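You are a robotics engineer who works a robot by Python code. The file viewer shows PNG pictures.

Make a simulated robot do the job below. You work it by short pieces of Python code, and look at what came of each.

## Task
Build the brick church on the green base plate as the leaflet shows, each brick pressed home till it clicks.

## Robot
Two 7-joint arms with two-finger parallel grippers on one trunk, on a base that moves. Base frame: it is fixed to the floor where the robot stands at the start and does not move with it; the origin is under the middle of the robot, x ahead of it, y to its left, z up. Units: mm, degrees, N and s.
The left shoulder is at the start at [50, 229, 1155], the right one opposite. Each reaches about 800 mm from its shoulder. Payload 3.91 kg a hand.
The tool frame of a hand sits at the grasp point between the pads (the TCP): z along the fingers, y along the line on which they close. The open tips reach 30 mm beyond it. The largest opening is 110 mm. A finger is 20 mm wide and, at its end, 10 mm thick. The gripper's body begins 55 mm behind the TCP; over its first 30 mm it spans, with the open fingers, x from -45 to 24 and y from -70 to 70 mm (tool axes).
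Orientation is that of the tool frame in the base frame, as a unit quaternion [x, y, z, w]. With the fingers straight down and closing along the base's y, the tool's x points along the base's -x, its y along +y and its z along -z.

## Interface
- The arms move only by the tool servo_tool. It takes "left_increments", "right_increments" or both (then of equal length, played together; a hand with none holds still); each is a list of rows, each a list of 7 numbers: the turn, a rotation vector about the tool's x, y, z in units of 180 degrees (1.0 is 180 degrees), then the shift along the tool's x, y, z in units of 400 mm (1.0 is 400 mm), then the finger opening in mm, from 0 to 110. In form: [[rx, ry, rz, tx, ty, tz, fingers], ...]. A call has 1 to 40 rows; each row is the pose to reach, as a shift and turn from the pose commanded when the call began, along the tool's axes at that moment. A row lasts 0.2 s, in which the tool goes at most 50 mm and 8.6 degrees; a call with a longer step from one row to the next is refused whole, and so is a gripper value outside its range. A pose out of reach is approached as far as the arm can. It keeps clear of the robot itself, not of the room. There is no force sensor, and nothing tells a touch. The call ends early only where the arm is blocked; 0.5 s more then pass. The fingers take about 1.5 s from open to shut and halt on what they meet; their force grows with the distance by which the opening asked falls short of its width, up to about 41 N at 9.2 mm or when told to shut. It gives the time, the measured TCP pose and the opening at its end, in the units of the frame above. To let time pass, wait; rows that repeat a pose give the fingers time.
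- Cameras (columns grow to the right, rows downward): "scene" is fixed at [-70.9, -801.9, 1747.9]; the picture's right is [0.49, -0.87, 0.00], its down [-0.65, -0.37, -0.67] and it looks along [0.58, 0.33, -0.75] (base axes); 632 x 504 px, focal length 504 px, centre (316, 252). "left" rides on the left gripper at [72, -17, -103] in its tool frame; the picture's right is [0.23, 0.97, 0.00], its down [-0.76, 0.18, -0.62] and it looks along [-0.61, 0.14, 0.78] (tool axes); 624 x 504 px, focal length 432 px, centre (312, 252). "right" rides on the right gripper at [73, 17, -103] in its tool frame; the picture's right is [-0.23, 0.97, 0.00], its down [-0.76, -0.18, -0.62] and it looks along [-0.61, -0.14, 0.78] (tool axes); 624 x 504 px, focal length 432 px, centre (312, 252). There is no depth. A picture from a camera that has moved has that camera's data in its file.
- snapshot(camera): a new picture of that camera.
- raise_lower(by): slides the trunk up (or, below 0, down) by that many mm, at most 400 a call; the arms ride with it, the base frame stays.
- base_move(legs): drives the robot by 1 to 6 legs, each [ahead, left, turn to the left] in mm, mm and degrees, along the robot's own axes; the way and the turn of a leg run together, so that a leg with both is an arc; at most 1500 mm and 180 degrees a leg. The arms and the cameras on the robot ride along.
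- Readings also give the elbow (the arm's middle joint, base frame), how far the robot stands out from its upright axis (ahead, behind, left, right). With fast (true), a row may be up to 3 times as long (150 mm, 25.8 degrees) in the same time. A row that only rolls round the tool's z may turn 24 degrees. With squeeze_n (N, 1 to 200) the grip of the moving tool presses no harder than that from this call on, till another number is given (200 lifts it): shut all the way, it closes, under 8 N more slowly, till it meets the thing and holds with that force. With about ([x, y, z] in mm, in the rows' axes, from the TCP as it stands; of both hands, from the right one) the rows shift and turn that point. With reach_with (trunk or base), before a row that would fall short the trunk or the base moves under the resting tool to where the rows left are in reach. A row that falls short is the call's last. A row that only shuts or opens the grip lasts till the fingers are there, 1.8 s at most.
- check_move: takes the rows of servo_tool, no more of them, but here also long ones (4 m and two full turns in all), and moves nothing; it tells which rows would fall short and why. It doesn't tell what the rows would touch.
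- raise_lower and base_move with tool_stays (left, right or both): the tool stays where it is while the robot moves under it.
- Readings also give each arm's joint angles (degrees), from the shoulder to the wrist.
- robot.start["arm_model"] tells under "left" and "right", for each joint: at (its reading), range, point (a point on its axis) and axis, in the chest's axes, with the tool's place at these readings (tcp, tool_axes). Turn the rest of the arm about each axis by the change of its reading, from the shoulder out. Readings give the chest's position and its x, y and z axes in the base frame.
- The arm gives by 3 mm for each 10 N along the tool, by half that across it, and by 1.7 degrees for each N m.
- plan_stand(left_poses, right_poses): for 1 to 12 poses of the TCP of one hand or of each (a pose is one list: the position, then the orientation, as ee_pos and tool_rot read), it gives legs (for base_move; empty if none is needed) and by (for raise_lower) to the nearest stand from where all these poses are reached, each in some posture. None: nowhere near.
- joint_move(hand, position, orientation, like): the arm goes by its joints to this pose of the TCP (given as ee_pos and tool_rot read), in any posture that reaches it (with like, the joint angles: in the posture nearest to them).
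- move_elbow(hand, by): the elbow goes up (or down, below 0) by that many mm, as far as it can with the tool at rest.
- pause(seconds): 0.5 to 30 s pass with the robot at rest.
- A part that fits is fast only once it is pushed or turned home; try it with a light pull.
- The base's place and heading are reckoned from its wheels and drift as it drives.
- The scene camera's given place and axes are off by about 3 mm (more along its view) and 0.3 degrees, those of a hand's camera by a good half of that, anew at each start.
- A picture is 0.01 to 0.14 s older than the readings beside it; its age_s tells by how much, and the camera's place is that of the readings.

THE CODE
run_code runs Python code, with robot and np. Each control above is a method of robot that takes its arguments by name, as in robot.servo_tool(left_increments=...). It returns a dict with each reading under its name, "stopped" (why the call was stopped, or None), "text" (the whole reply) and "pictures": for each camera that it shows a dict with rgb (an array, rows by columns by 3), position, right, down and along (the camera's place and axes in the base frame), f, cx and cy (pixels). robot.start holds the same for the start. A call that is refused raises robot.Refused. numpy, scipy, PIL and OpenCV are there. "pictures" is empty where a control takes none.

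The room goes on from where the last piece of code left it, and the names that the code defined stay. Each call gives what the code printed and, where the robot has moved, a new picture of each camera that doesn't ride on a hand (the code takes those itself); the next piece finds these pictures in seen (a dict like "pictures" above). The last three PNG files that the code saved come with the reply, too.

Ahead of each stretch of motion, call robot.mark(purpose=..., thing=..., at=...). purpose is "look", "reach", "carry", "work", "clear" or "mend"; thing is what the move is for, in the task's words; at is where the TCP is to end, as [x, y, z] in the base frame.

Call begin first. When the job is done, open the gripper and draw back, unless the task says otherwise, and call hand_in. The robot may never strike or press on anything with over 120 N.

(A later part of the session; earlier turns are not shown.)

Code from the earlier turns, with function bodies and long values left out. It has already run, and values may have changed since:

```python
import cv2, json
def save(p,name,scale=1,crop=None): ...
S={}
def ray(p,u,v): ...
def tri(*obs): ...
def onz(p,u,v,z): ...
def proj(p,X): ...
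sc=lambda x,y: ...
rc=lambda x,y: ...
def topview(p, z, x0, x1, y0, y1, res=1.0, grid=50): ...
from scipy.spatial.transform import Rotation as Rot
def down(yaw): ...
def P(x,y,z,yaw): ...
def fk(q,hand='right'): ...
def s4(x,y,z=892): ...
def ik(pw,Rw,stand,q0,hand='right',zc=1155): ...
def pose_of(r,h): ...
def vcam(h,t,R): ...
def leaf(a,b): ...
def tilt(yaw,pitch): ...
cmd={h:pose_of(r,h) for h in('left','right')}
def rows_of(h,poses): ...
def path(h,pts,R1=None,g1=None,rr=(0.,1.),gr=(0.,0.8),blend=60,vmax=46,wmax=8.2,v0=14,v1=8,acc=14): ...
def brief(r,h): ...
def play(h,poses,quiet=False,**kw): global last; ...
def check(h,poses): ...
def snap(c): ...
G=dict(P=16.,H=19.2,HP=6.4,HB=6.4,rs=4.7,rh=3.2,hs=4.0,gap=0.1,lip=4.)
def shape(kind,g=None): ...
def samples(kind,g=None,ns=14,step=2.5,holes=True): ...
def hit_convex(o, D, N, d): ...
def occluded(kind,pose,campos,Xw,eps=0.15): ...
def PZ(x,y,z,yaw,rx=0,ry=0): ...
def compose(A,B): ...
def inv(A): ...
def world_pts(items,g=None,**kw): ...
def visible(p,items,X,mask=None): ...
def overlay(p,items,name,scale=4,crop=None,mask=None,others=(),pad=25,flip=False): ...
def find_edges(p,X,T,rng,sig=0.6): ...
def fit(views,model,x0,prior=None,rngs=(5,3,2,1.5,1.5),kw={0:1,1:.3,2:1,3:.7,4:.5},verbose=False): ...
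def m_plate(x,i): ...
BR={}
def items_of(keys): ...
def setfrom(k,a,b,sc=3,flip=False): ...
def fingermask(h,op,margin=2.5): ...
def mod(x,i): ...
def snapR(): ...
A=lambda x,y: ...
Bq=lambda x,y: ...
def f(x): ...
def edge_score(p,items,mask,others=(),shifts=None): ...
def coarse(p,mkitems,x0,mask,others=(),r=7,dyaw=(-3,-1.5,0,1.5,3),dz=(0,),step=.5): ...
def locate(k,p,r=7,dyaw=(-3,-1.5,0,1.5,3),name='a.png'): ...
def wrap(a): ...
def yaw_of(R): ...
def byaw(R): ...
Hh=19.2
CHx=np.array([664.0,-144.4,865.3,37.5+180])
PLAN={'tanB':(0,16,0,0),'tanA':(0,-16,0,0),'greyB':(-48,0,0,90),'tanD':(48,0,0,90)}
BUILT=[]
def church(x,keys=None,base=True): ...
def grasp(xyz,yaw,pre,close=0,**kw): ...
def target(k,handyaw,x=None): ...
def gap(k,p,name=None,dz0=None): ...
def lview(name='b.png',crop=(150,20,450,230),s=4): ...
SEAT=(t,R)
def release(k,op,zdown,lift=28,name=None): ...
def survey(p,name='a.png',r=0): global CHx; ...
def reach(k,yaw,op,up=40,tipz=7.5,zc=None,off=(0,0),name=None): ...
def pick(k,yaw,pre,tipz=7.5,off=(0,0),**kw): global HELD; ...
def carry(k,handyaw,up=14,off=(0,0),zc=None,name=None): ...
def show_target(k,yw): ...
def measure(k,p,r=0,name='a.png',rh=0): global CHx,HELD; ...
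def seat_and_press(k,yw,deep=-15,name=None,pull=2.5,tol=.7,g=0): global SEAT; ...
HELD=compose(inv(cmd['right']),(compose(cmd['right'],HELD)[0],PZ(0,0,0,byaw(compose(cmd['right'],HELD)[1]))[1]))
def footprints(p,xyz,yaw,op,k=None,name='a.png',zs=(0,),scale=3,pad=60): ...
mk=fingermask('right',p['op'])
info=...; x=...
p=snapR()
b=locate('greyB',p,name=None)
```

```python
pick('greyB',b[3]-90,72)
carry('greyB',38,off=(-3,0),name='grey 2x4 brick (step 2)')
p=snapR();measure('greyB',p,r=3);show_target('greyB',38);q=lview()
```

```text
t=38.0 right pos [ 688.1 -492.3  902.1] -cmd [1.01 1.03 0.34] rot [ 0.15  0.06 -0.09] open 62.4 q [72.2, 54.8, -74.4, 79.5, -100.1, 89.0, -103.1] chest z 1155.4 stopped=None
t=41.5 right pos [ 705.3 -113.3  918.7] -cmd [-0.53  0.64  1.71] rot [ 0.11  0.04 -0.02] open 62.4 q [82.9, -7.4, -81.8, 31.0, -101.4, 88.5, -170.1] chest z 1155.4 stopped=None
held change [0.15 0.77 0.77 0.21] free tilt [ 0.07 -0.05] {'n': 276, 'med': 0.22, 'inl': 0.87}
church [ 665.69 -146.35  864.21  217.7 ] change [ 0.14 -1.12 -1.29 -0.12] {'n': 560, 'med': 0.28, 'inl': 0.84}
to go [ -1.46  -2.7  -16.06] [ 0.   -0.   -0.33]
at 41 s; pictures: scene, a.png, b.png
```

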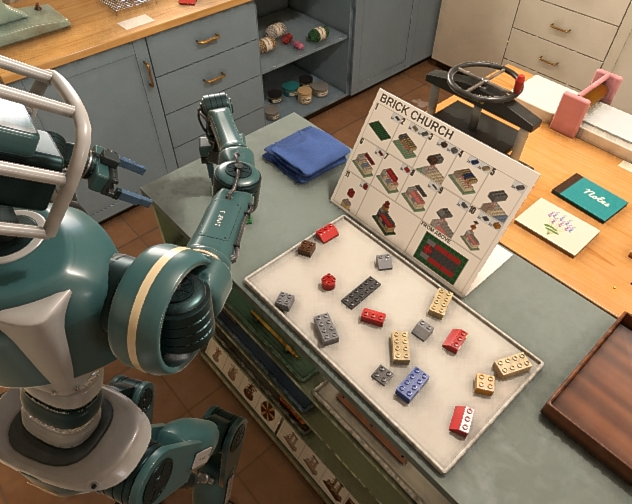

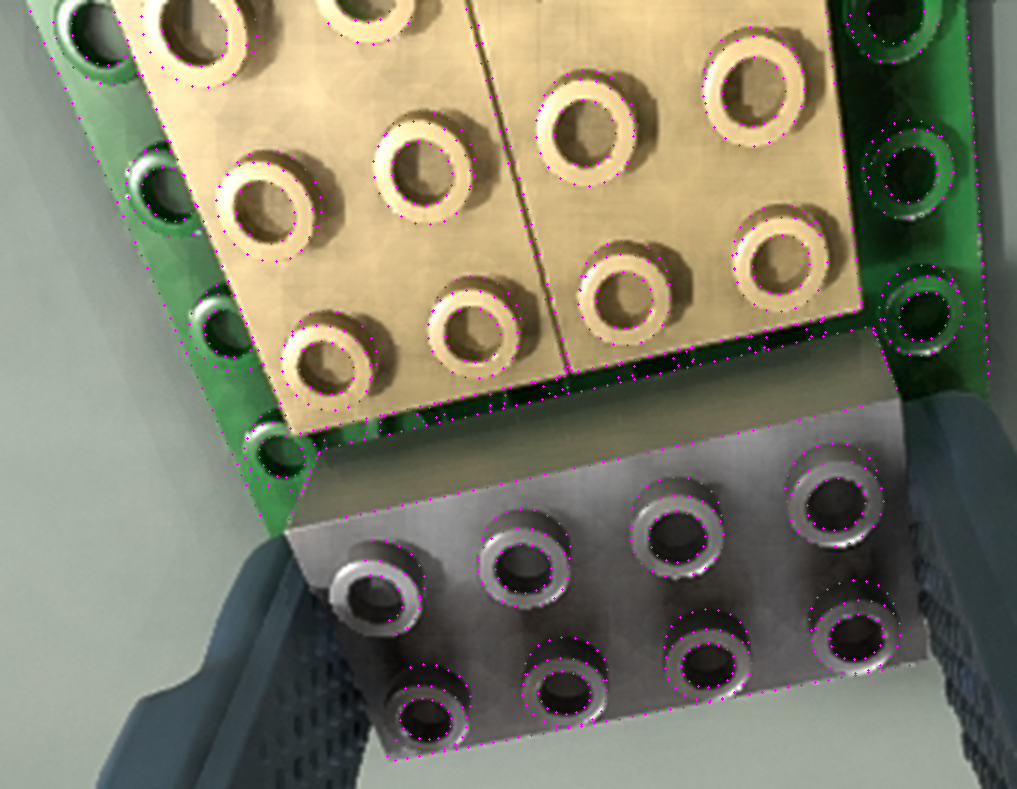

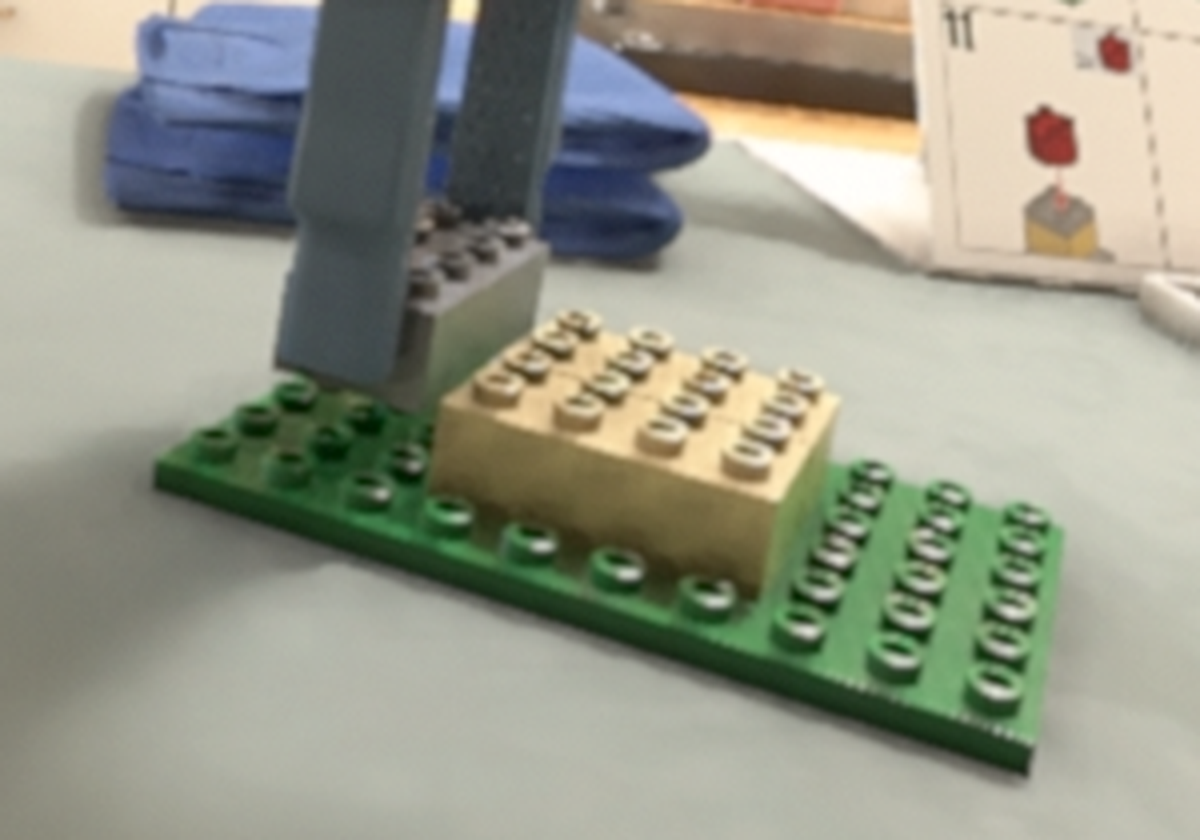

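```python
ok=seat_and_press('greyB',38,name='grey 2x4 brick');q=lview()
```

```text
t=42.5 right pos [ 705.4 -115.8  906.3] -cmd [1.04 0.84 3.37] rot [0.11 0.04 0.32] open 62.4 q [81.5, -6.6, -82.3, 32.2, -101.8, 87.4, -169.6] chest z 1155.5 stopped=None
gap XYZ [ 0.18 -0.12  3.36] yaw 0.13 tilt [-0.13  0.27] | slip [0.04 0.09 0.09] | church shift [ 0.08  0.07 -1.3  -0.12  0.21  0.03] 0.86 0.87
t=43.7 right pos [ 704.6 -116.6  902.1] -cmd [ 0.24  0.04 16.17] rot [ 0.18 -0.18  0.42] open 62.4 q [81.2, -7.4, -82.4, 30.4, -101.8, 86.7, -170.6] chest z 1155.2 stopped=None
gap XYZ [-0.3  -0.03 -0.1 ] yaw 0.11 tilt [0.62 0.12] | slip [-0.05 -0.31 -0.18] | church shift [ -0.     0.03 -14.79  -0.12   0.14  -0.35] 0.93 0.85
t=44.7 right pos [ 705.7 -115.8  902.3] -cmd [ 1.34  0.84 -1.13] rot [ 0.15 -0.07  0.32] open 62.4 q [81.4, -6.8, -82.5, 31.9, -101.7, 87.1, -169.7] chest z 1154.1 stopped=None
gap XYZ [-0.3  -0.04 -0.1 ] yaw 0.14 tilt [0.49 0.14] | slip [-0.02 -0.31 -0.12] | church shift [-0.    0.03  2.59 -0.1   0.12 -0.12] 0.92 0.85
at 45 s; pictures: scene, a.png, b.png
```

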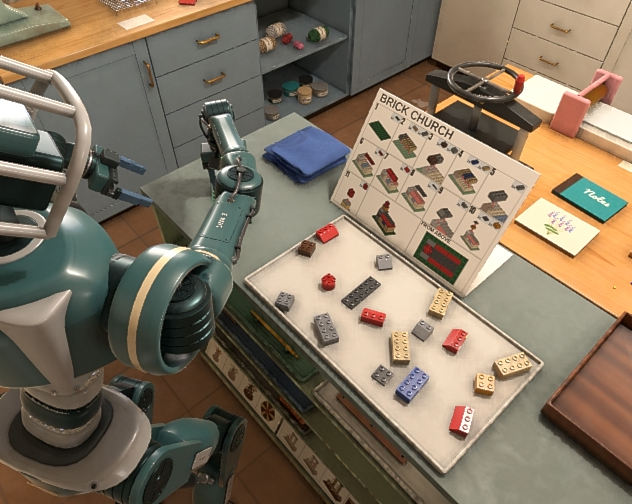

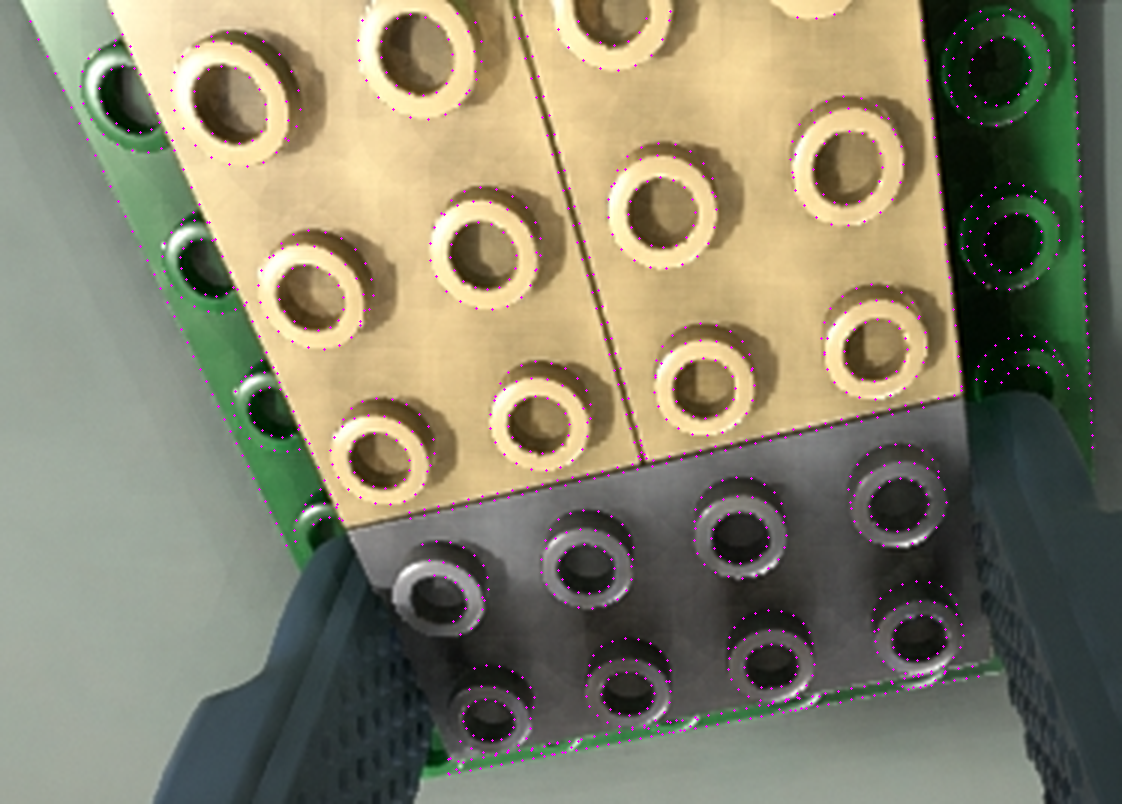

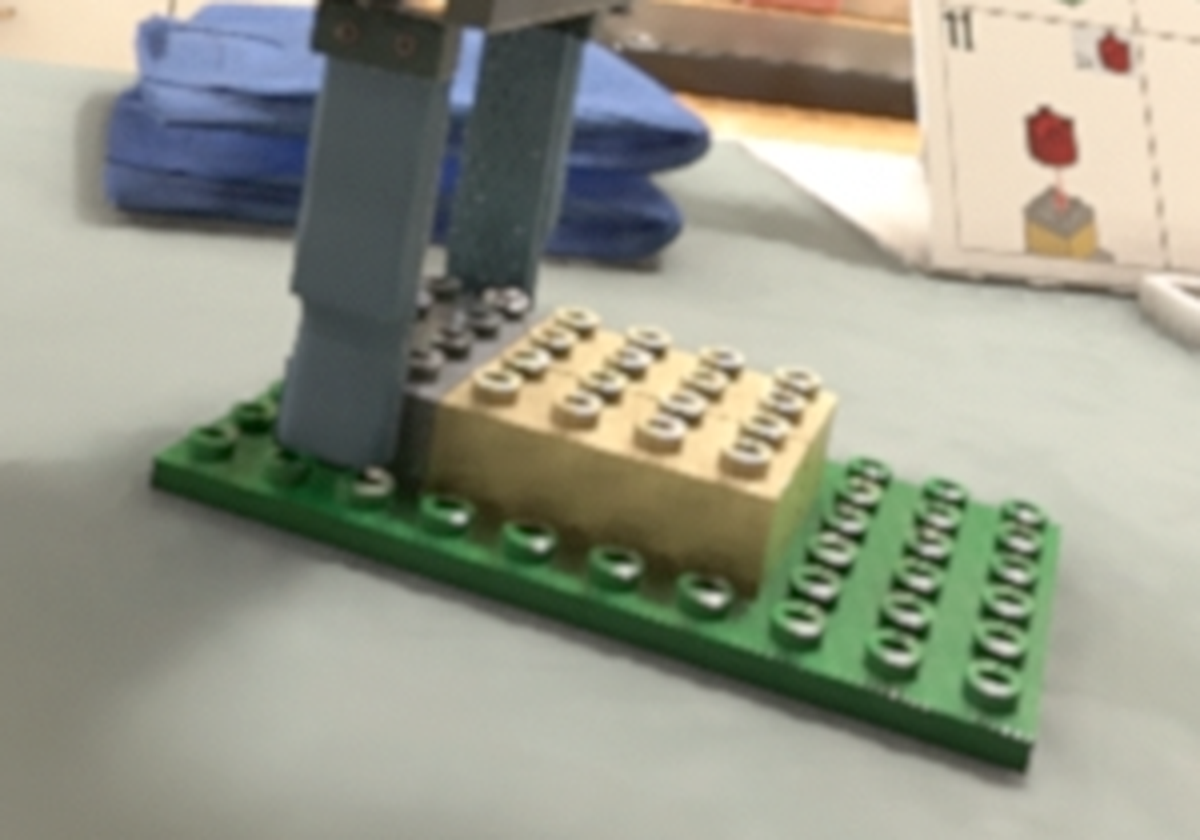

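```python
release('greyB',76,0.5,name='grey 2x4 brick (step 2)')
p=snapR();survey(p,None)
reach('tanD',BR['tanD'][1][3]-90,76,name='third tan 2x4 brick (step 2)')
p=snapR();b=locate('tanD',p,name=None)
footprints(p,b[:3]+[0,0,37.5],b[3]-90,72,'tanD',zs=(0,12),pad=80)
```

```text
t=46.3 right pos [ 704.5 -116.2  929.6] -cmd [0.14 0.44 0.67] rot [ 0.18 -0.18 -0.3 ] open 76.4 q [83.8, -5.8, -81.8, 33.9, -100.7, 89.6, -168.3] chest z 1154.2 stopped=None
church [ 665.85 -145.66  864.92  217.86] change [0.16 0.68 0.71 0.16] {'n': 1036, 'med': 0.22, 'inl': 0.89}
t=50.1 right pos [ 474.1 -692.   943.6] -cmd [ 1.76 -0.51  1.5 ] rot [ 0.06  0.1  -0.1 ] open 76.4 q [64.7, 108.4, -75.3, 111.4, -86.0, 78.6, -103.0] chest z 1153.1 stopped=None
tanD [ 472.79 -691.43  864.42   26.65] moved [ 0.45  0.06 -0.18  0.4 ] {'n': 288, 'med': 0.18, 'inl': 0.94}
at 50 s; pictures: scene, a.png
```

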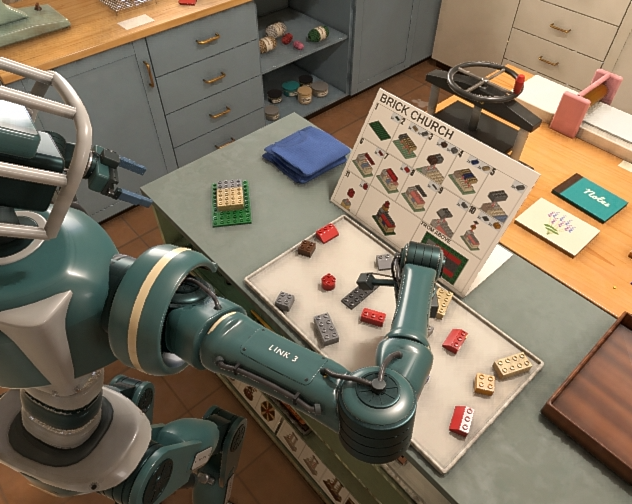

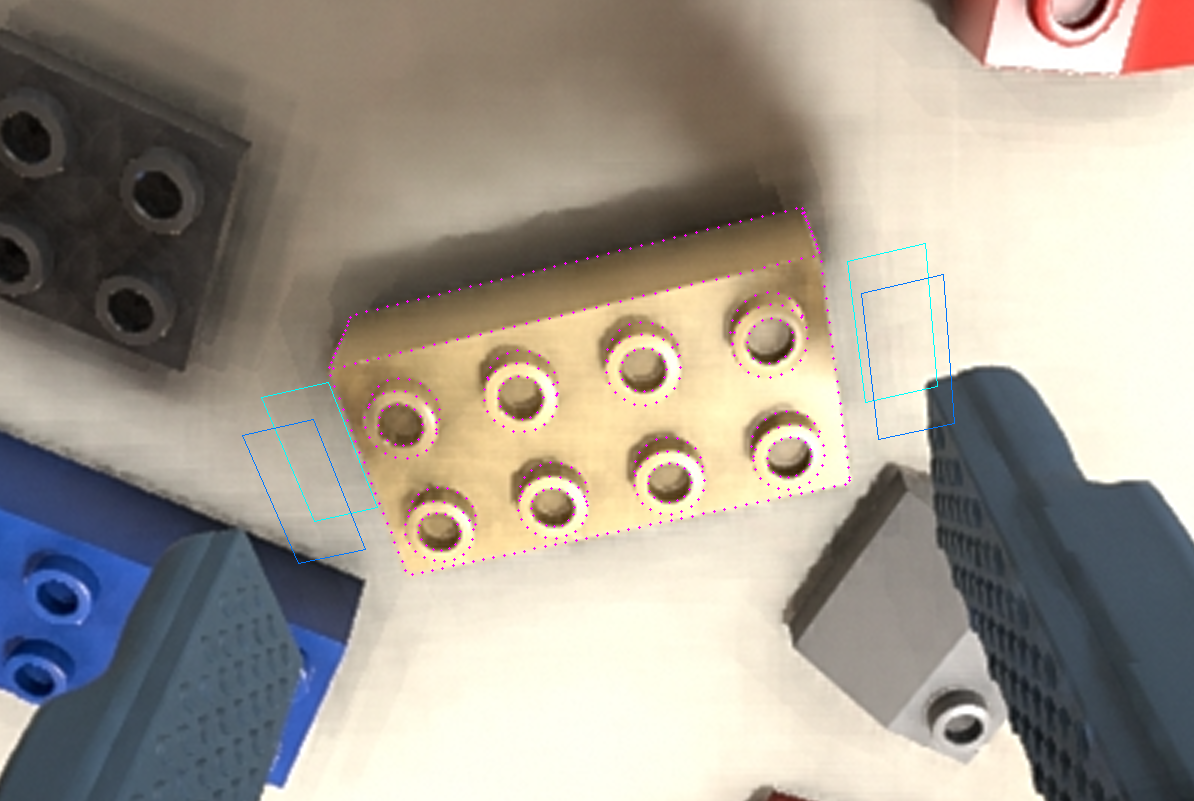

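```python
def gap(k,p,name=None):
    kind=BR[k][0];mk=fingermask('right',p['op']);hp=compose(p['cmd'],HELD)
    mh=lambda x:[(kind,compose(hp,PZ(*x)))]
    seat=compose(PZ(*CHx),PZ(*PLAN[k]));d=hp[0]-seat[0];xc=np.r_[CHx+[0,0,d[2]-1.5,0],0,0]
    x=coarse(p,mh,np.zeros(4),mk,r=1,dyaw=(0,),dz=np.arange(-1,3.1,.5));hi=mh(x)
    x2=coarse(p,church,CHx+np.r_[d,0],mk,hi,r=2.5,dyaw=(0,),dz=np.arange(-5,1.1,.5))
    xh,info=fit([(p,mk,church(x2))],lambda x,i:(mh(x),G),np.r_[x,0,0],prior=[3,3,2,3,.7,.7],rngs=(3,2,1.5,1.2));hi=mh(xh)
    xc,info2=fit([(p,mk,hi)],lambda x,i:(church(x),G),np.r_[x2,0,0],prior=[9,9,9,9,2,2],rngs=(3,2,1.5,1.2))
    seat=compose(PZ(*xc),PZ(*PLAN[k]));C=PZ(*xc)
    d=C[1].inv().apply(hi[0][1][0]-seat[0]);up=C[1].inv().apply(hi[0][1][1].apply([0,0,1]))
    dy=(byaw(hi[0][1][1])-byaw(seat[1])+45)%90-45
    print('gap XYZ',d,'yaw %.2f'%dy,'tilt',np.degrees(up[:2]),'| slip',xh[:3],'| church shift',xc-np.r_[CHx,0,0],info['inl'],info2['inl'])
    if name: overlay(p,church(xc)+hi,name,3,mask=mk,pad=10)
    return d
pick('tanD',b[3]-90,72)
carry('tanD',-142,off=(3,0),name='third tan 2x4 brick (step 2)')
p=snapR();measure('tanD',p,r=4);show_target('tanD',-142);q=lview()
```

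```text
t=51.9 right pos [ 472.8 -689.8  902.4] -cmd [0.01 1.63 0.48] rot [-0.   -0.   -0.09] open 62.5 q [65.5, 106.2, -83.3, 110.4, -89.5, 72.0, -102.4] chest z 1155.6 stopped=None
t=56.2 right pos [ 626.5 -177.3  916.8] -cmd [ 0.92 -0.33  0.38] rot [-0.07 -0.15  0.2 ] open 62.5 q [75.8, 16.3, -77.4, 78.4, -105.2, 95.5, 31.4] chest z 1152.3 stopped=None
held change [ 0.15 -0.69  0.64  0.15] free tilt [0.38 0.15] {'n': 245, 'med': 0.28, 'inl': 0.87}
church [ 665.85 -145.12  865.47  217.35] change [ 0.01  0.54  0.55 -0.51] {'n': 565, 'med': 0.34, 'inl': 0.79}
to go [  2.57   3.26 -14.09] [-0.    0.   -0.67]
at 56 s; pictures: scene, a.png, b.png
```

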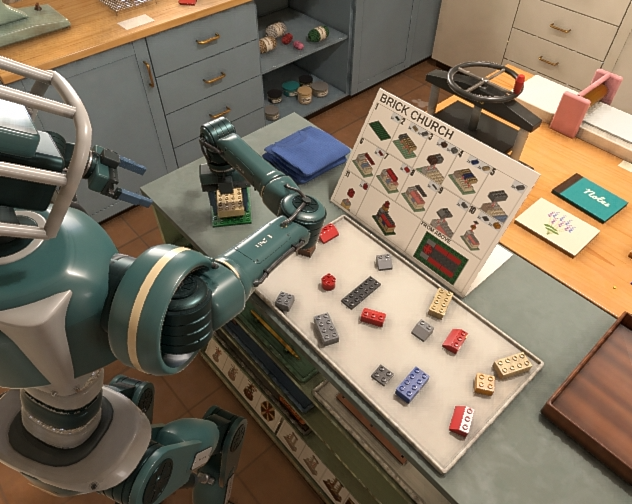

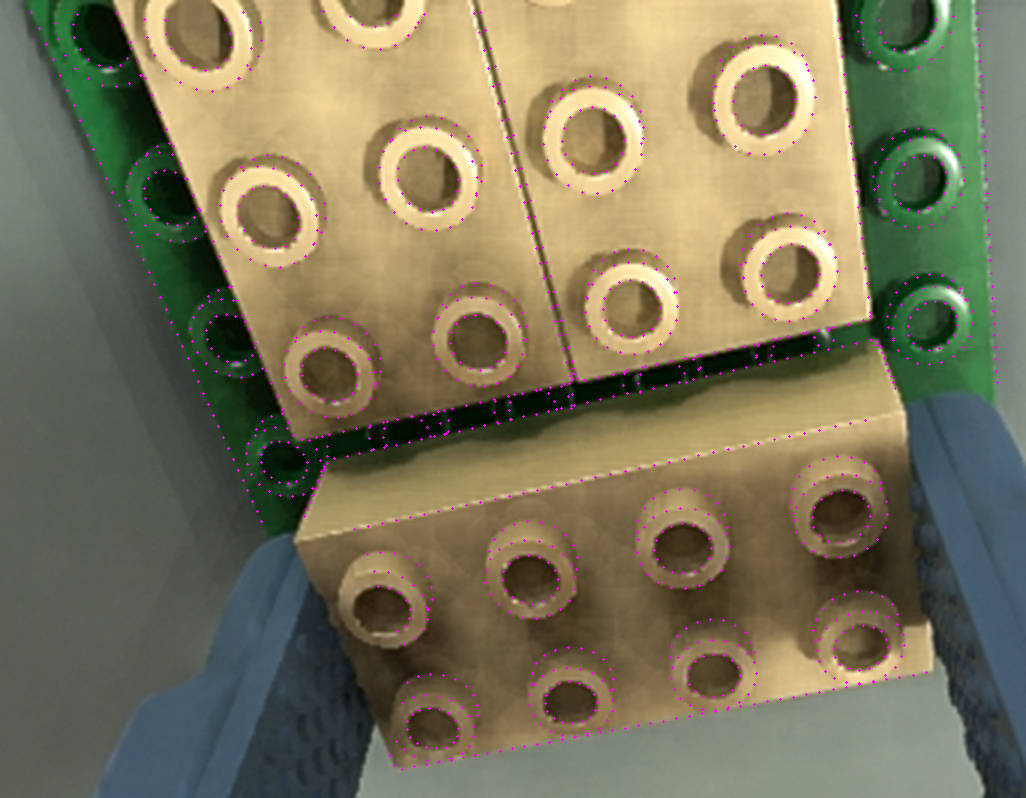

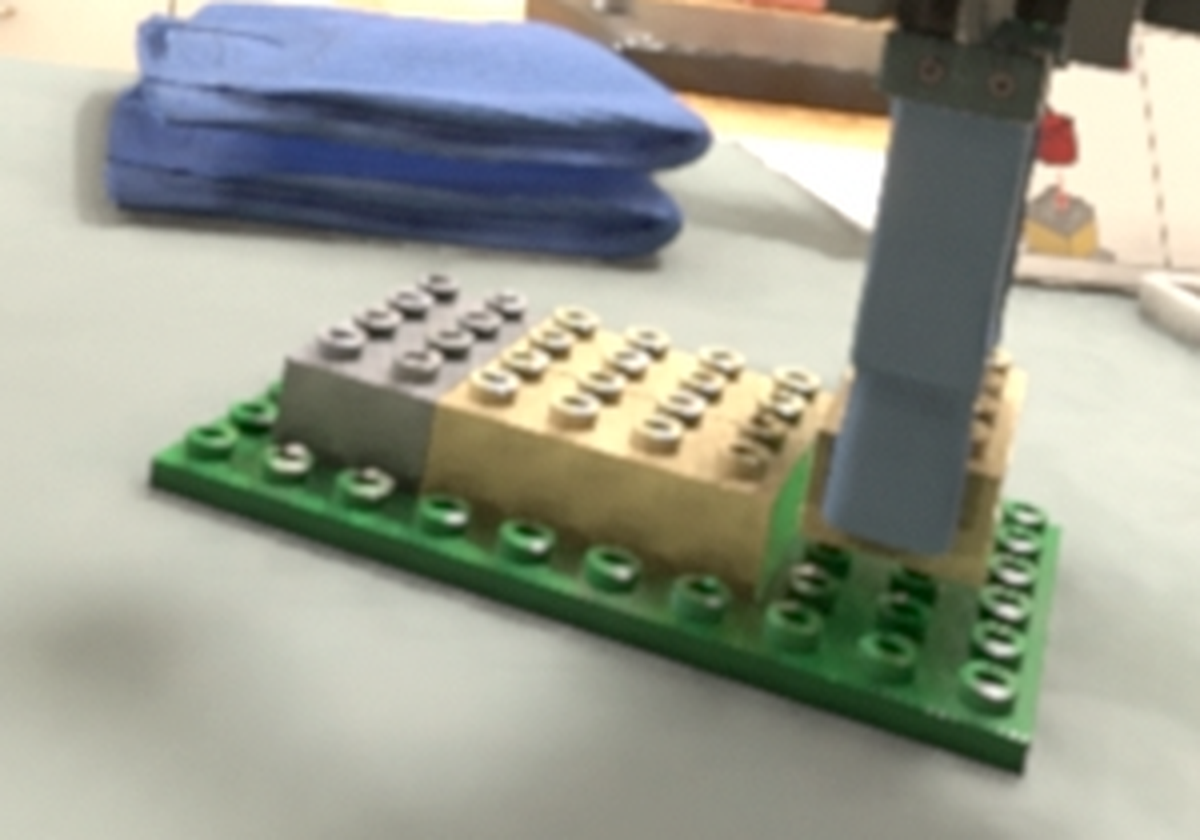

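```python
def measure(k,p,r=0,name='a.png',rh=0):
    global CHx,HELD
    kind=BR[k][0];mk=fingermask('right',p['op']);hp=compose(p['cmd'],HELD)
    mh=lambda x:[(kind,compose(hp,PZ(*x)))]
    x0=np.zeros(4);ch=church(CHx)
    if rh: x0=coarse(p,mh,x0,mk,ch,r=rh,dyaw=(-2,0,2),dz=(-1,0,1))
    x6,info=fit([(p,mk,ch)],lambda x,i:(mh(x),G),np.r_[x0,0,0],prior=[3,3,1,3,2,2],rngs=(4,2.5,1.5,1.2))
    xh=x6
    if np.hypot(*x6[4:])<1.0: xh,info=fit([(p,mk,ch)],lambda x,i:(mh(x),G),x6[:4],prior=[3,3,1,3],rngs=(1.5,1.2))
    hi=mh(xh);x=CHx.copy()
    if r: x=coarse(p,church,x,mk,hi,r=r,dyaw=(-1,0,1),dz=(-1.5,0,1.5),step=.7)
    xc,info2=fit([(p,mk,hi)],lambda x,i:(church(x),G),np.r_[x,0,0],prior=[9,9,9,9,.5,.5],rngs=(3,2,1.5,1.2))
    x=xc[:4].copy();x[:3]+=compose(PZ(*xc),PZ(*PLAN[k]))[0]-compose(PZ(*x),PZ(*PLAN[k]))[0]
    print('held change',xh,'free tilt',x6[4:],info);print('church',x,'change',x-CHx,'tilt',xc[4:],info2)
    CHx=x;HELD=compose(inv(p['cmd']),hi[0][1])
    if name: overlay(p,church(xc)+hi,name,3,mask=mk,pad=10)
measure('tanD',p,name=None);show_target('tanD',-142)
ok=seat_and_press('tanD',-142,name='third tan 2x4 brick',pull=3);q=lview()
```

```text
held change [0. 0. 0. 0.] free tilt [0.38 0.12] {'n': 245, 'med': 0.28, 'inl': 0.88}
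church [ 665.79 -145.06  865.2   217.29] change [-0.06  0.06 -0.27 -0.06] tilt [-0.29  0.13] {'n': 569, 'med': 0.3, 'inl': 0.8}
to go [  2.48   3.36 -14.37] [-0.    0.   -0.73]
t=57.2 right pos [ 629.  -172.6  905.9] -cmd [0.94 1.   1.85] rot [-0.18 -0.18  0.06] open 62.5 q [75.0, 15.5, -78.0, 76.8, -106.1, 94.3, 31.7] chest z 1152.4 stopped=None
gap XYZ [-0.11  0.12  3.82] yaw 0.11 tilt [-0.31 -0.35] | slip [0.05 0.17 0.17] | church shift [ 0.02  0.08 -1.47 -0.04 -0.28  0.21] 0.85 0.84
t=58.4 right pos [ 627.7 -173.3  902.5] -cmd [-0.36  0.3  15.45] rot [ 0.07 -0.22  0.06] open 62.5 q [74.6, 15.3, -78.1, 76.1, -106.3, 93.6, 31.1] chest z 1154.9 stopped=None
gap XYZ [0.02 0.08 0.06] yaw 0.11 tilt [-0.21 -0.04] | slip [-0.03 -0.05  0.05] | church shift [ -0.04   0.01 -15.06  -0.09  -0.14  -0.05] 0.91 0.83
t=59.5 right pos [ 627.6 -174.1  905.5] -cmd [-0.46 -0.5   0.45] rot [-0.25  0.04  0.06] open 62.5 q [75.0, 15.5, -78.1, 76.8, -106.0, 94.3, 31.7] chest z 1153.4 stopped=None
gap XYZ [0.03 0.1  0.07] yaw 0.13 tilt [-0.22 -0.06] | slip [-0.02 -0.05  0.06] | church shift [-0.04  0.02  2.96 -0.09 -0.14 -0.04] 0.9 0.84
at 60 s; pictures: scene, a.png, b.png
```

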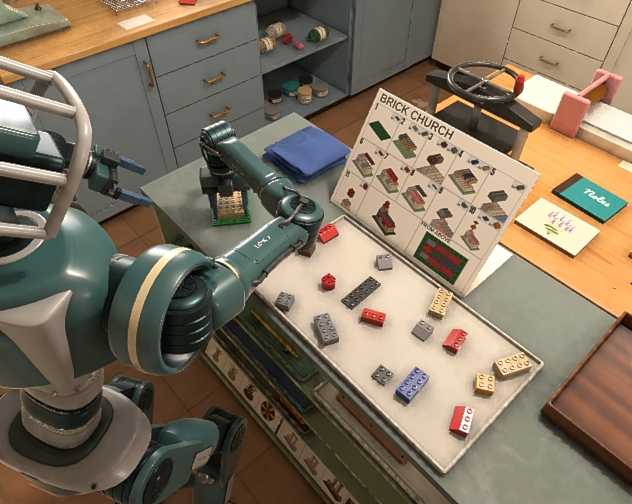

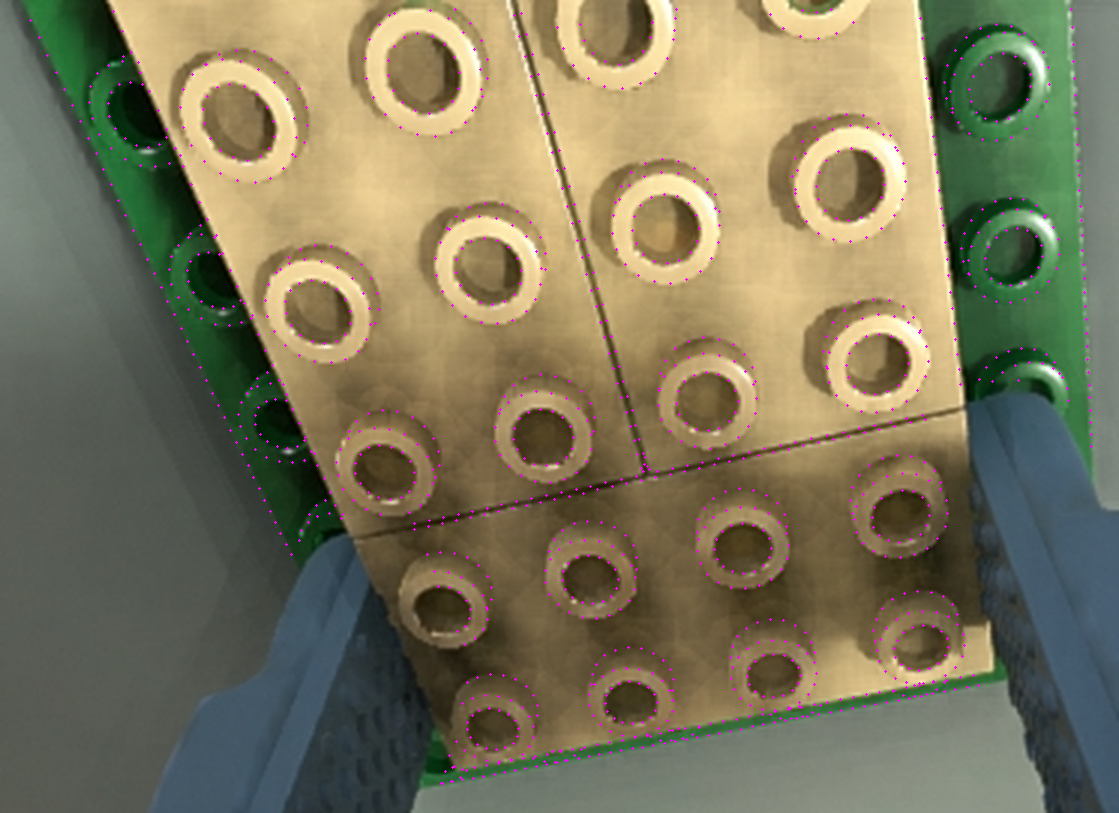

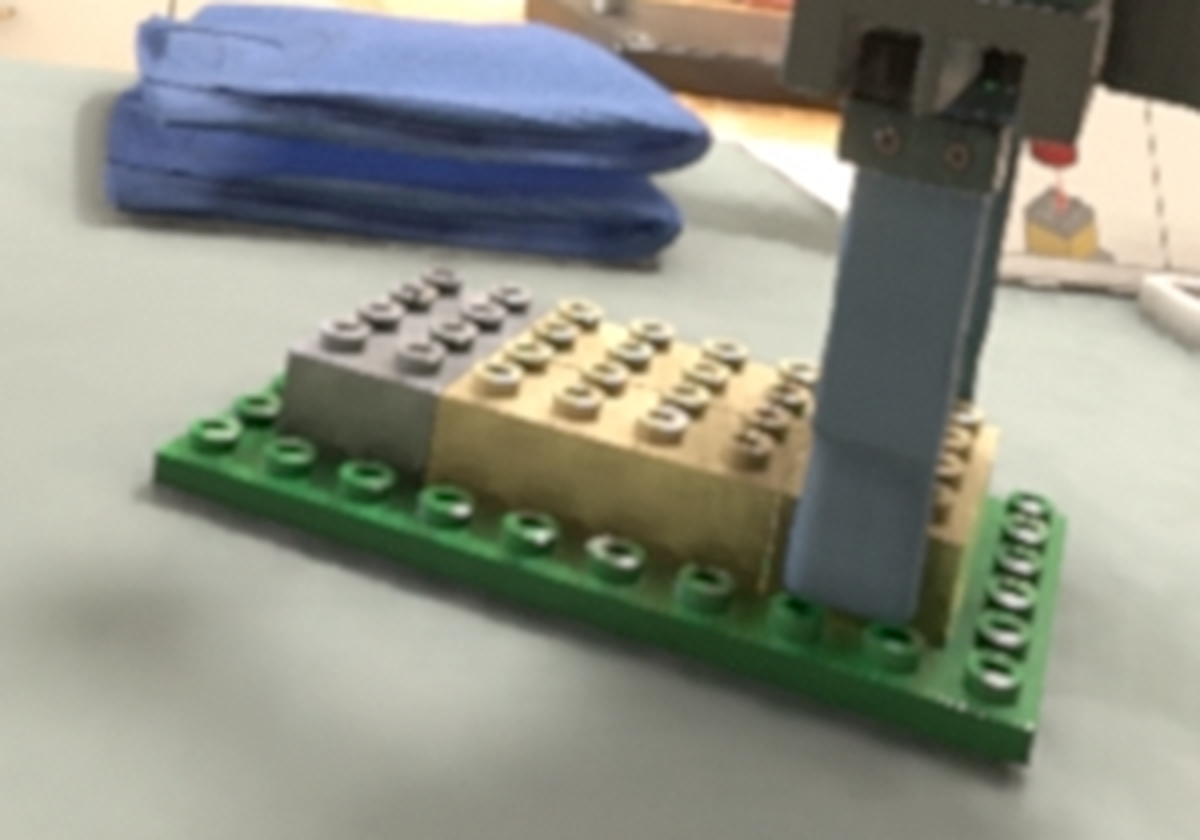

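```python
PLAN.update({'grey22':(-48,16,Hh,0),'brown':(-48,-16,Hh,0),'tanC':(-16,0,Hh,90),'blue':(16,0,Hh,90),'tanE':(48,0,Hh,90),'greyA':(-48,0,2*Hh,90)})
release('tanD',76,0.2,name='third tan 2x4 brick (step 2)')
p=snapR();survey(p,None)
print(BR['grey22'])
reach('grey22',BR['grey22'][1][3]-90,46,name='grey 2x2 brick (step 3)')
p=snapR();b=locate('grey22',p,name=None,dyaw=(-6,-4,-2,0,2,4,6))
footprints(p,b[:3]+[0,0,37.5],b[3]-90,41,'grey22',zs=(0,12),pad=90)
```

```text
t=61.1 right pos [ 628.2 -172.9  929.6] -cmd [ 0.14  0.7  -0.45] rot [-0.25  0.04  0.06] open 76.2 q [77.2, 15.6, -76.9, 77.6, -104.3, 96.7, 32.3] chest z 1153.5 stopped=None
church [ 665.63 -145.25  865.43  217.36] change [-0.16 -0.19  0.23  0.07] {'n': 992, 'med': 0.26, 'inl': 0.86}
['b22', array([ 459.54, -433.3 ,  864.6 ,  -82.4 ])]
t=63.5 right pos [ 461.2 -432.4  941.5] -cmd [ 1.66  0.9  -0.6 ] rot [ 0.01 -0.11  0.31] open 47.1 q [68.1, 75.6, -72.0, 137.1, -96.0, 91.8, 62.3] chest z 1155.3 stopped=None
grey22 [ 458.05 -433.54  864.74  -82.84] moved [-1.49 -0.23  0.14 -0.43] {'n': 164, 'med': 0.2, 'inl': 0.9}
at 63 s; pictures: scene, a.png
```

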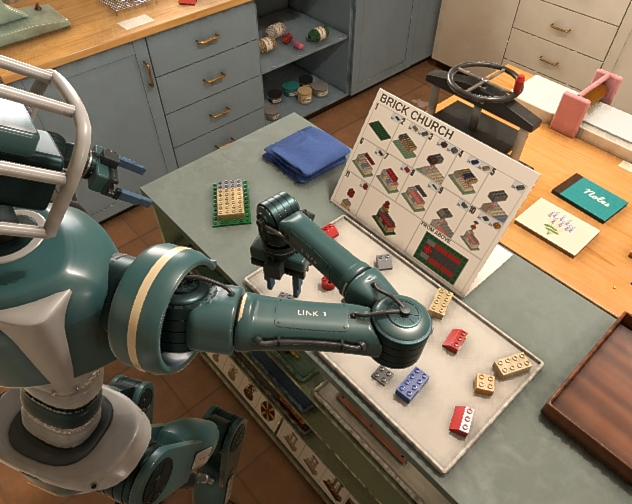

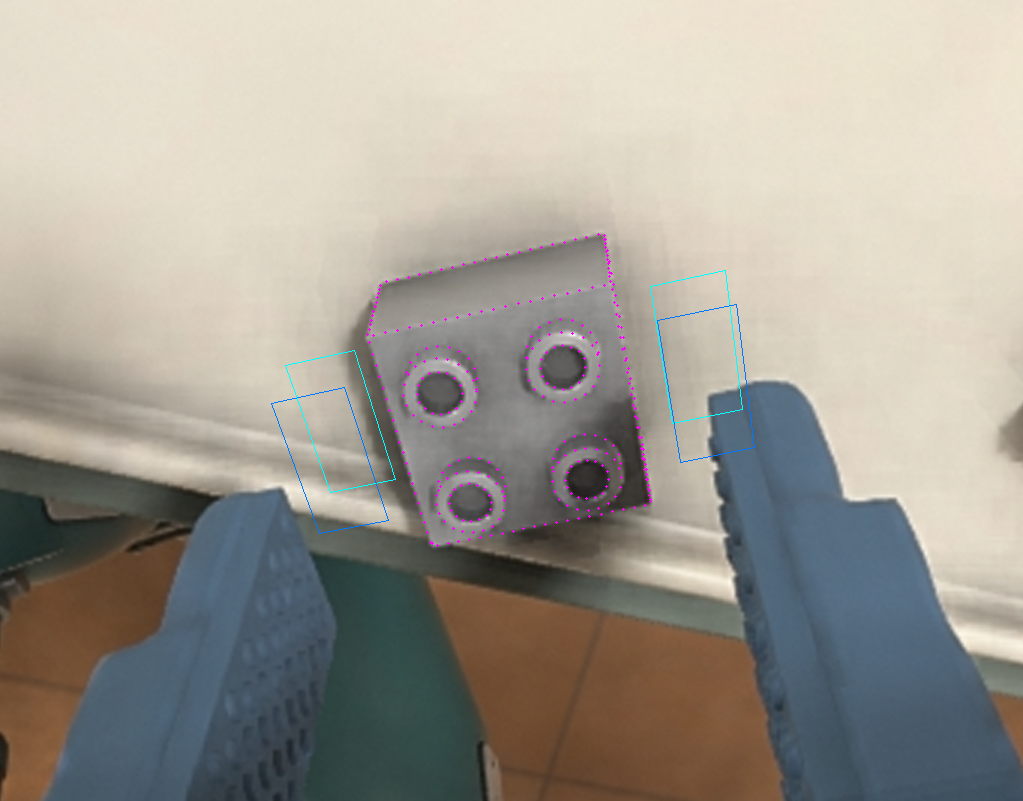

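```python
S['h5']=p
for z in(864.6,868,872,876):
    im=topview(p,z,410,500,-480,-385,0.2,grid=10)
    R=down(b[3]-90)
    for s in(-1,1):
        q=R.apply(np.array([[-10,s*20,0],[10,s*20,0],[10,s*30,0],[-10,s*30,0]]))+b[:3]
        cv2.polylines(im,[np.round(np.c_[(-385-q[:,1])/.2,(500-q[:,0])/.2]).astype(np.int32)],True,(0,255,255),1)
    S['tv%d'%z]=im
save(np.vstack([np.hstack([S['tv864'],S['tv868']]),np.hstack([S['tv872'],S['tv876']])]),'a.png')
q=S['right'];print([onz(q,u,v,872) for u,v in[(100,161),(200,170.5),(300,180)]])
```

```text
[array([ 376.17, -580.58,  872.  ]), array([ 411.  , -481.51,  872.  ]), array([ 446.92, -379.34,  872.  ])]
at 63 s; pictures: a.png
```

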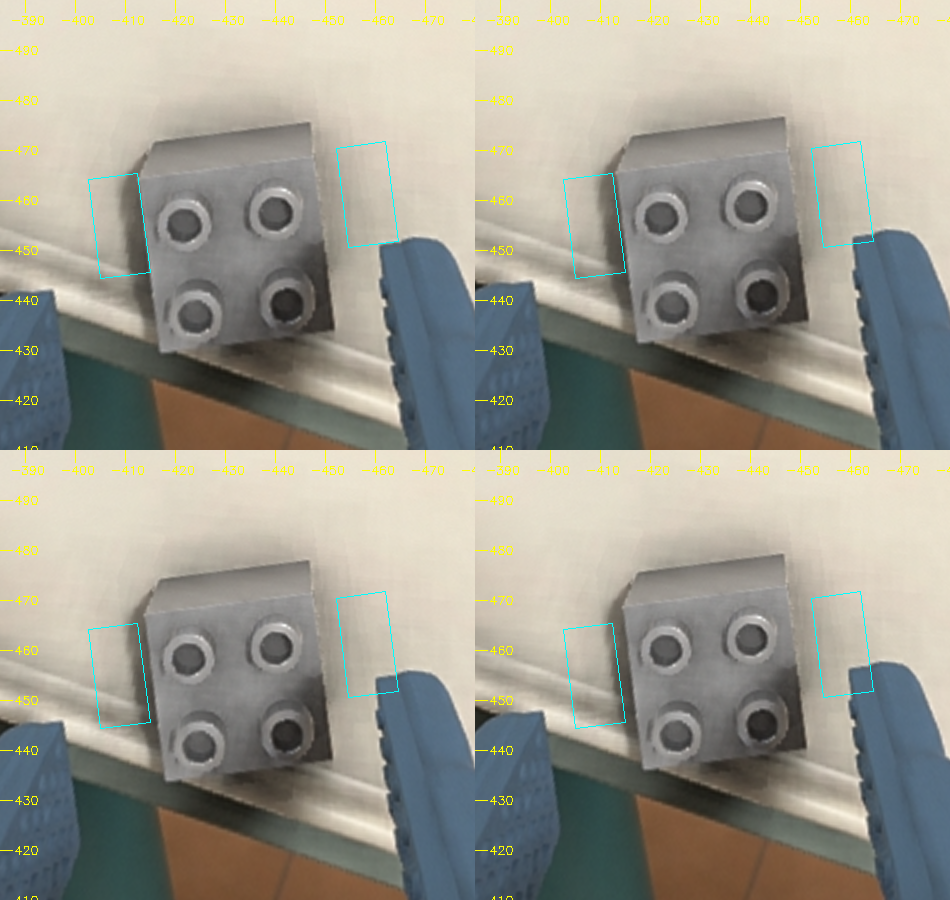

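```python
pick('grey22',b[3]-90,38.5,off=(4,0.5))
carry('grey22',-52,name='grey 2x2 brick (step 3)')
p=snapR();measure('grey22',p,r=4);show_target('grey22',-52);q=lview()
```

```text
t=64.9 right pos [ 462.2 -432.7  902. ] -cmd [ 0.15  0.34 -0.24] rot [-0.12  0.11  0.4 ] open 30.3 q [62.9, 74.7, -75.3, 135.3, -103.1, 87.0, 62.3] chest z 1155.3 stopped=None
t=69.1 right pos [ 711.4 -124.6  935.9] -cmd [ 0.35  1.03 -0.23] rot [-0.    0.   -0.19] open 30.3 q [84.7, -5.3, -81.7, 32.9, -100.2, 90.4, -79.8] chest z 1153.1 stopped=None
held change [ 0.12  0.86 -0.44  0.24] free tilt [0.3  0.11] {'n': 132, 'med': 0.2, 'inl': 0.89}
church [ 665.6  -146.43  865.79  217.38] change [-0.03 -1.18  0.37  0.02] tilt [ 0.18 -0.17] {'n': 1349, 'med': 0.22, 'inl': 0.9}
to go [  0.4   -1.91 -13.19] [ 0.   -0.   -0.23]
at 69 s; pictures: scene, a.png, b.png
```

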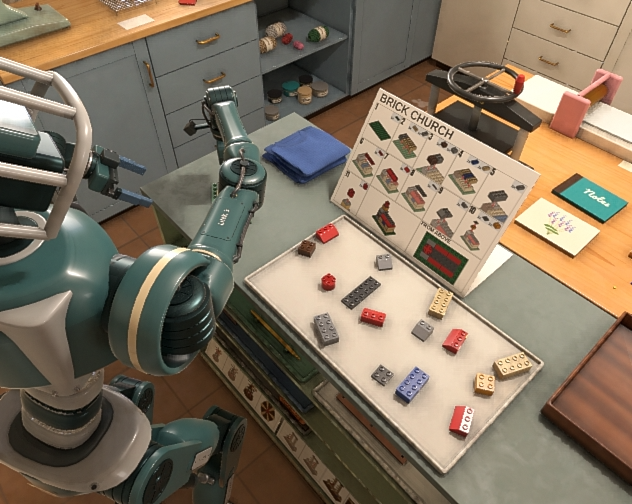

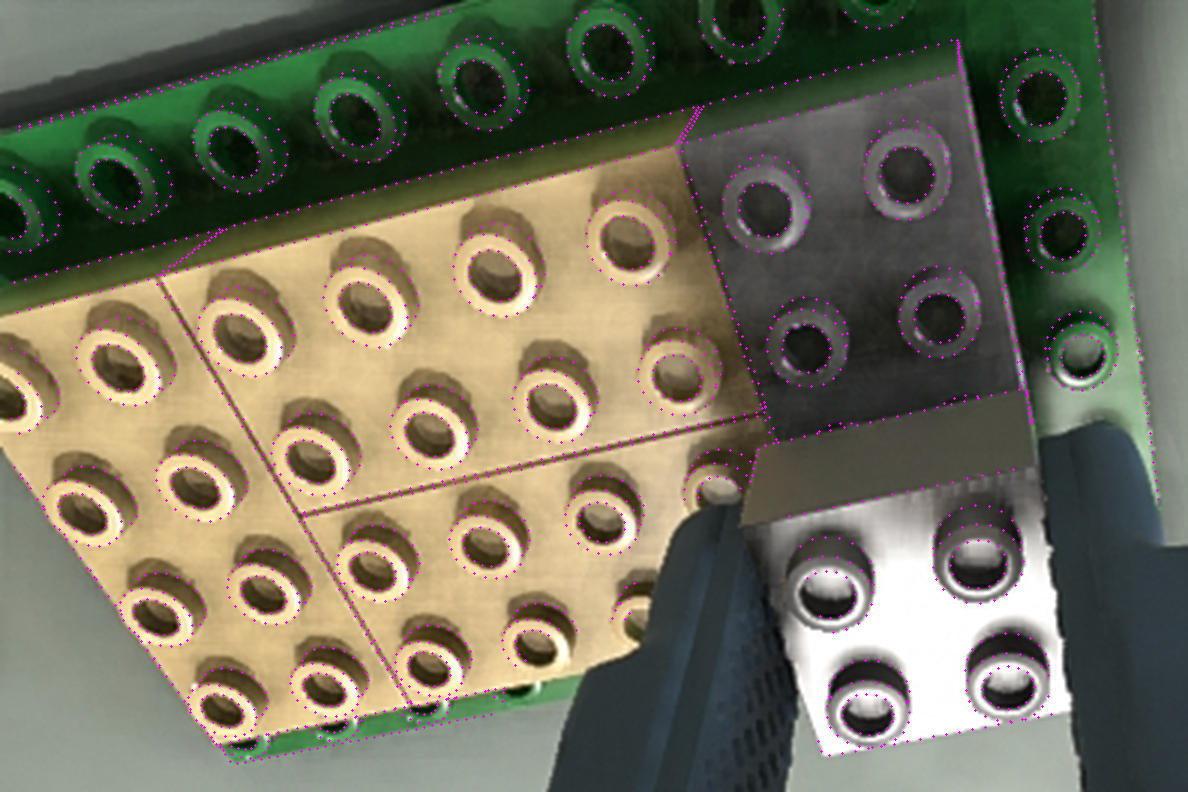

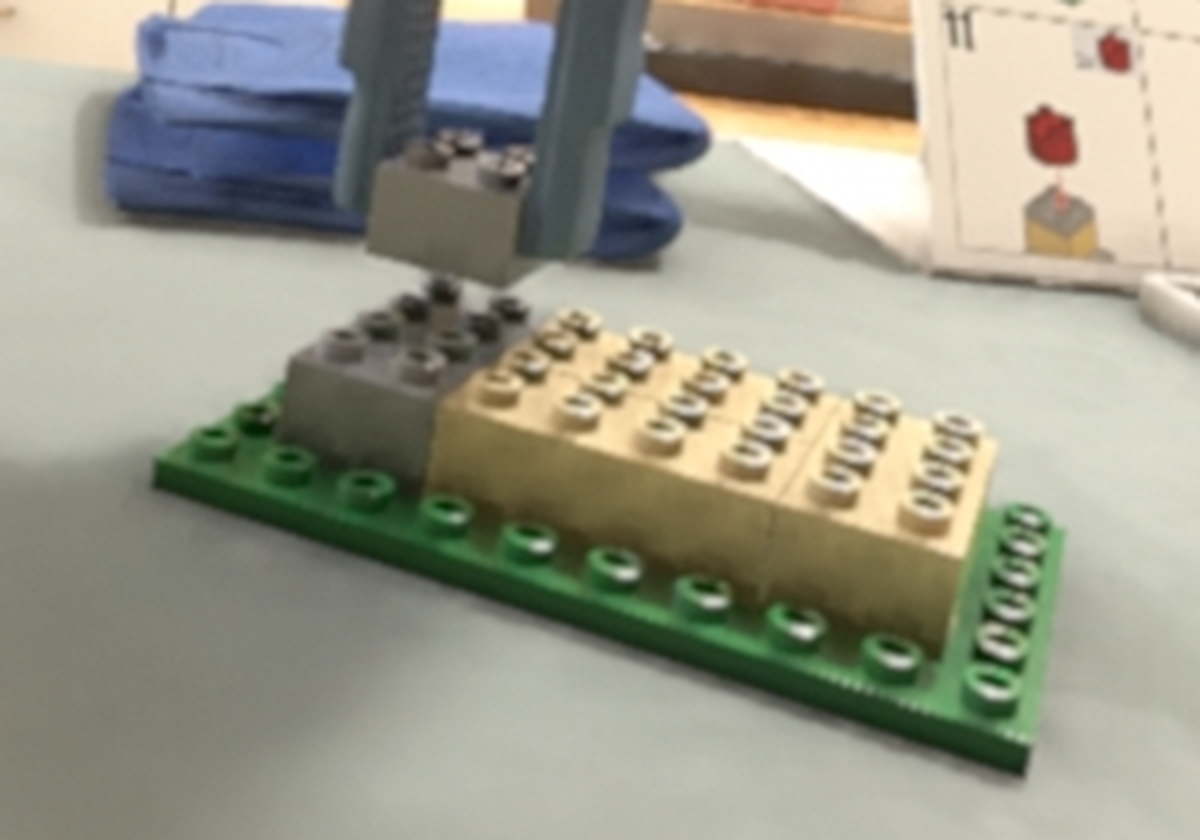

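```python
def moved_cam(p,A):
    q={k:v for k,v in p.items()};q['position']=A[0]+A[1].apply(p['position'])
    for k in('right','down','along'): q[k]=A[1].apply(p[k])
    return q
def handmask(q,hand,op):
    m=fingermask('left',110).astype(np.uint8);t,R=hand
    for s in(-1,1):
        for box in([(x,s*(op/2+y),z) for x in(-10.5,10.5) for y in(0,11) for z in(30.5,-5)],[(x,s*(op/2+y),z) for x in(-12.5,12.5) for y in(0,16) for z in(5,-55)]):
            cv2.fillConvexPoly(m,cv2.convexHull(np.round(proj(q,R.apply(np.array(box,float))+t)).astype(np.int32)),1)
    return cv2.dilate(m,np.ones((3,3),np.uint8))>0
KL={0:1,1:.3,2:.15,3:.05,4:.1}
LOFF=(np.zeros(3),Rot.identity())
def left_reg(C,hi,hand,op,r=3):
    """left picture, its camera shifted so that the built part fits at pose C"""
    global LOFF
    ims=[snap('left') for i in range(2)];q=ims[0];q['rgb']=np.mean([i['rgb'] for i in ims],0).astype(np.uint8)
    q=moved_cam(q,LOFF);mk=handmask(q,hand,op);C=np.r_[C,0,0][:6]
    x=coarse(q,lambda x:church(np.r_[x,C[4:]]),C[:4],mk,hi,r=r,dyaw=(0,),dz=np.arange(-r,r+.1,1.),step=1.)
    x,info=fit([(q,mk,hi)],lambda x,i:(church(x),G),np.r_[x,C[4:]],prior=[3,3,3,.5,.3,.3],rngs=(2,1.5,1.2),kw=KL)
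    A=compose(PZ(*C),inv(PZ(*x)));q=moved_cam(q,A)
    return q,handmask(q,hand,op),info
def stereo(k,p,C=None,name='b.png',apply=True,pose=None):
    global HELD
    C=CHx if C is None else C
    kind=BR[k][0];hp=pose or compose(p['cmd'],HELD);mh=lambda x:[(kind,compose(hp,PZ(*x)))];ch=church(C)
    q,mq,info=left_reg(C,mh(np.zeros(4)),p['cmd'],p['op'])
    x,i2=fit([(p,fingermask('right',p['op']),ch),(q,mq,ch)],lambda x,i:(mh(x),G),np.zeros(4),prior=[3,3,3,3],rngs=(2,1.5,1.2),kw={0:1,1:.6,2:.7,3:.5,4:.3})
    xl,i3=fit([(q,mq,ch)],lambda x,i:(mh([0,0,x[0],0]),G),[0],rngs=(2,1.5,1.2),kw={0:1,1:1,2:.15,3:.05,4:.1})
    print('stereo change',x,i2,'left alone dz',xl,'left reg',info)
    if name: overlay(q,ch+mh(x),name,5,mask=mq,pad=8,flip=True)
    if apply: HELD=compose(inv(p['cmd']),mh(x)[0][1])
    return x
stereo('grey22',p);show_target('grey22',-52)
```

```text
stereo change [ 0.16  0.55  0.93 -0.06] {'n': 181, 'med': 0.38, 'inl': 0.73} left alone dz [1.23] left reg {'n': 346, 'med': 0.26, 'inl': 0.78}
to go [  0.61  -2.44 -14.12] [-0.   -0.   -0.17]
at 69 s; pictures: b.png
```

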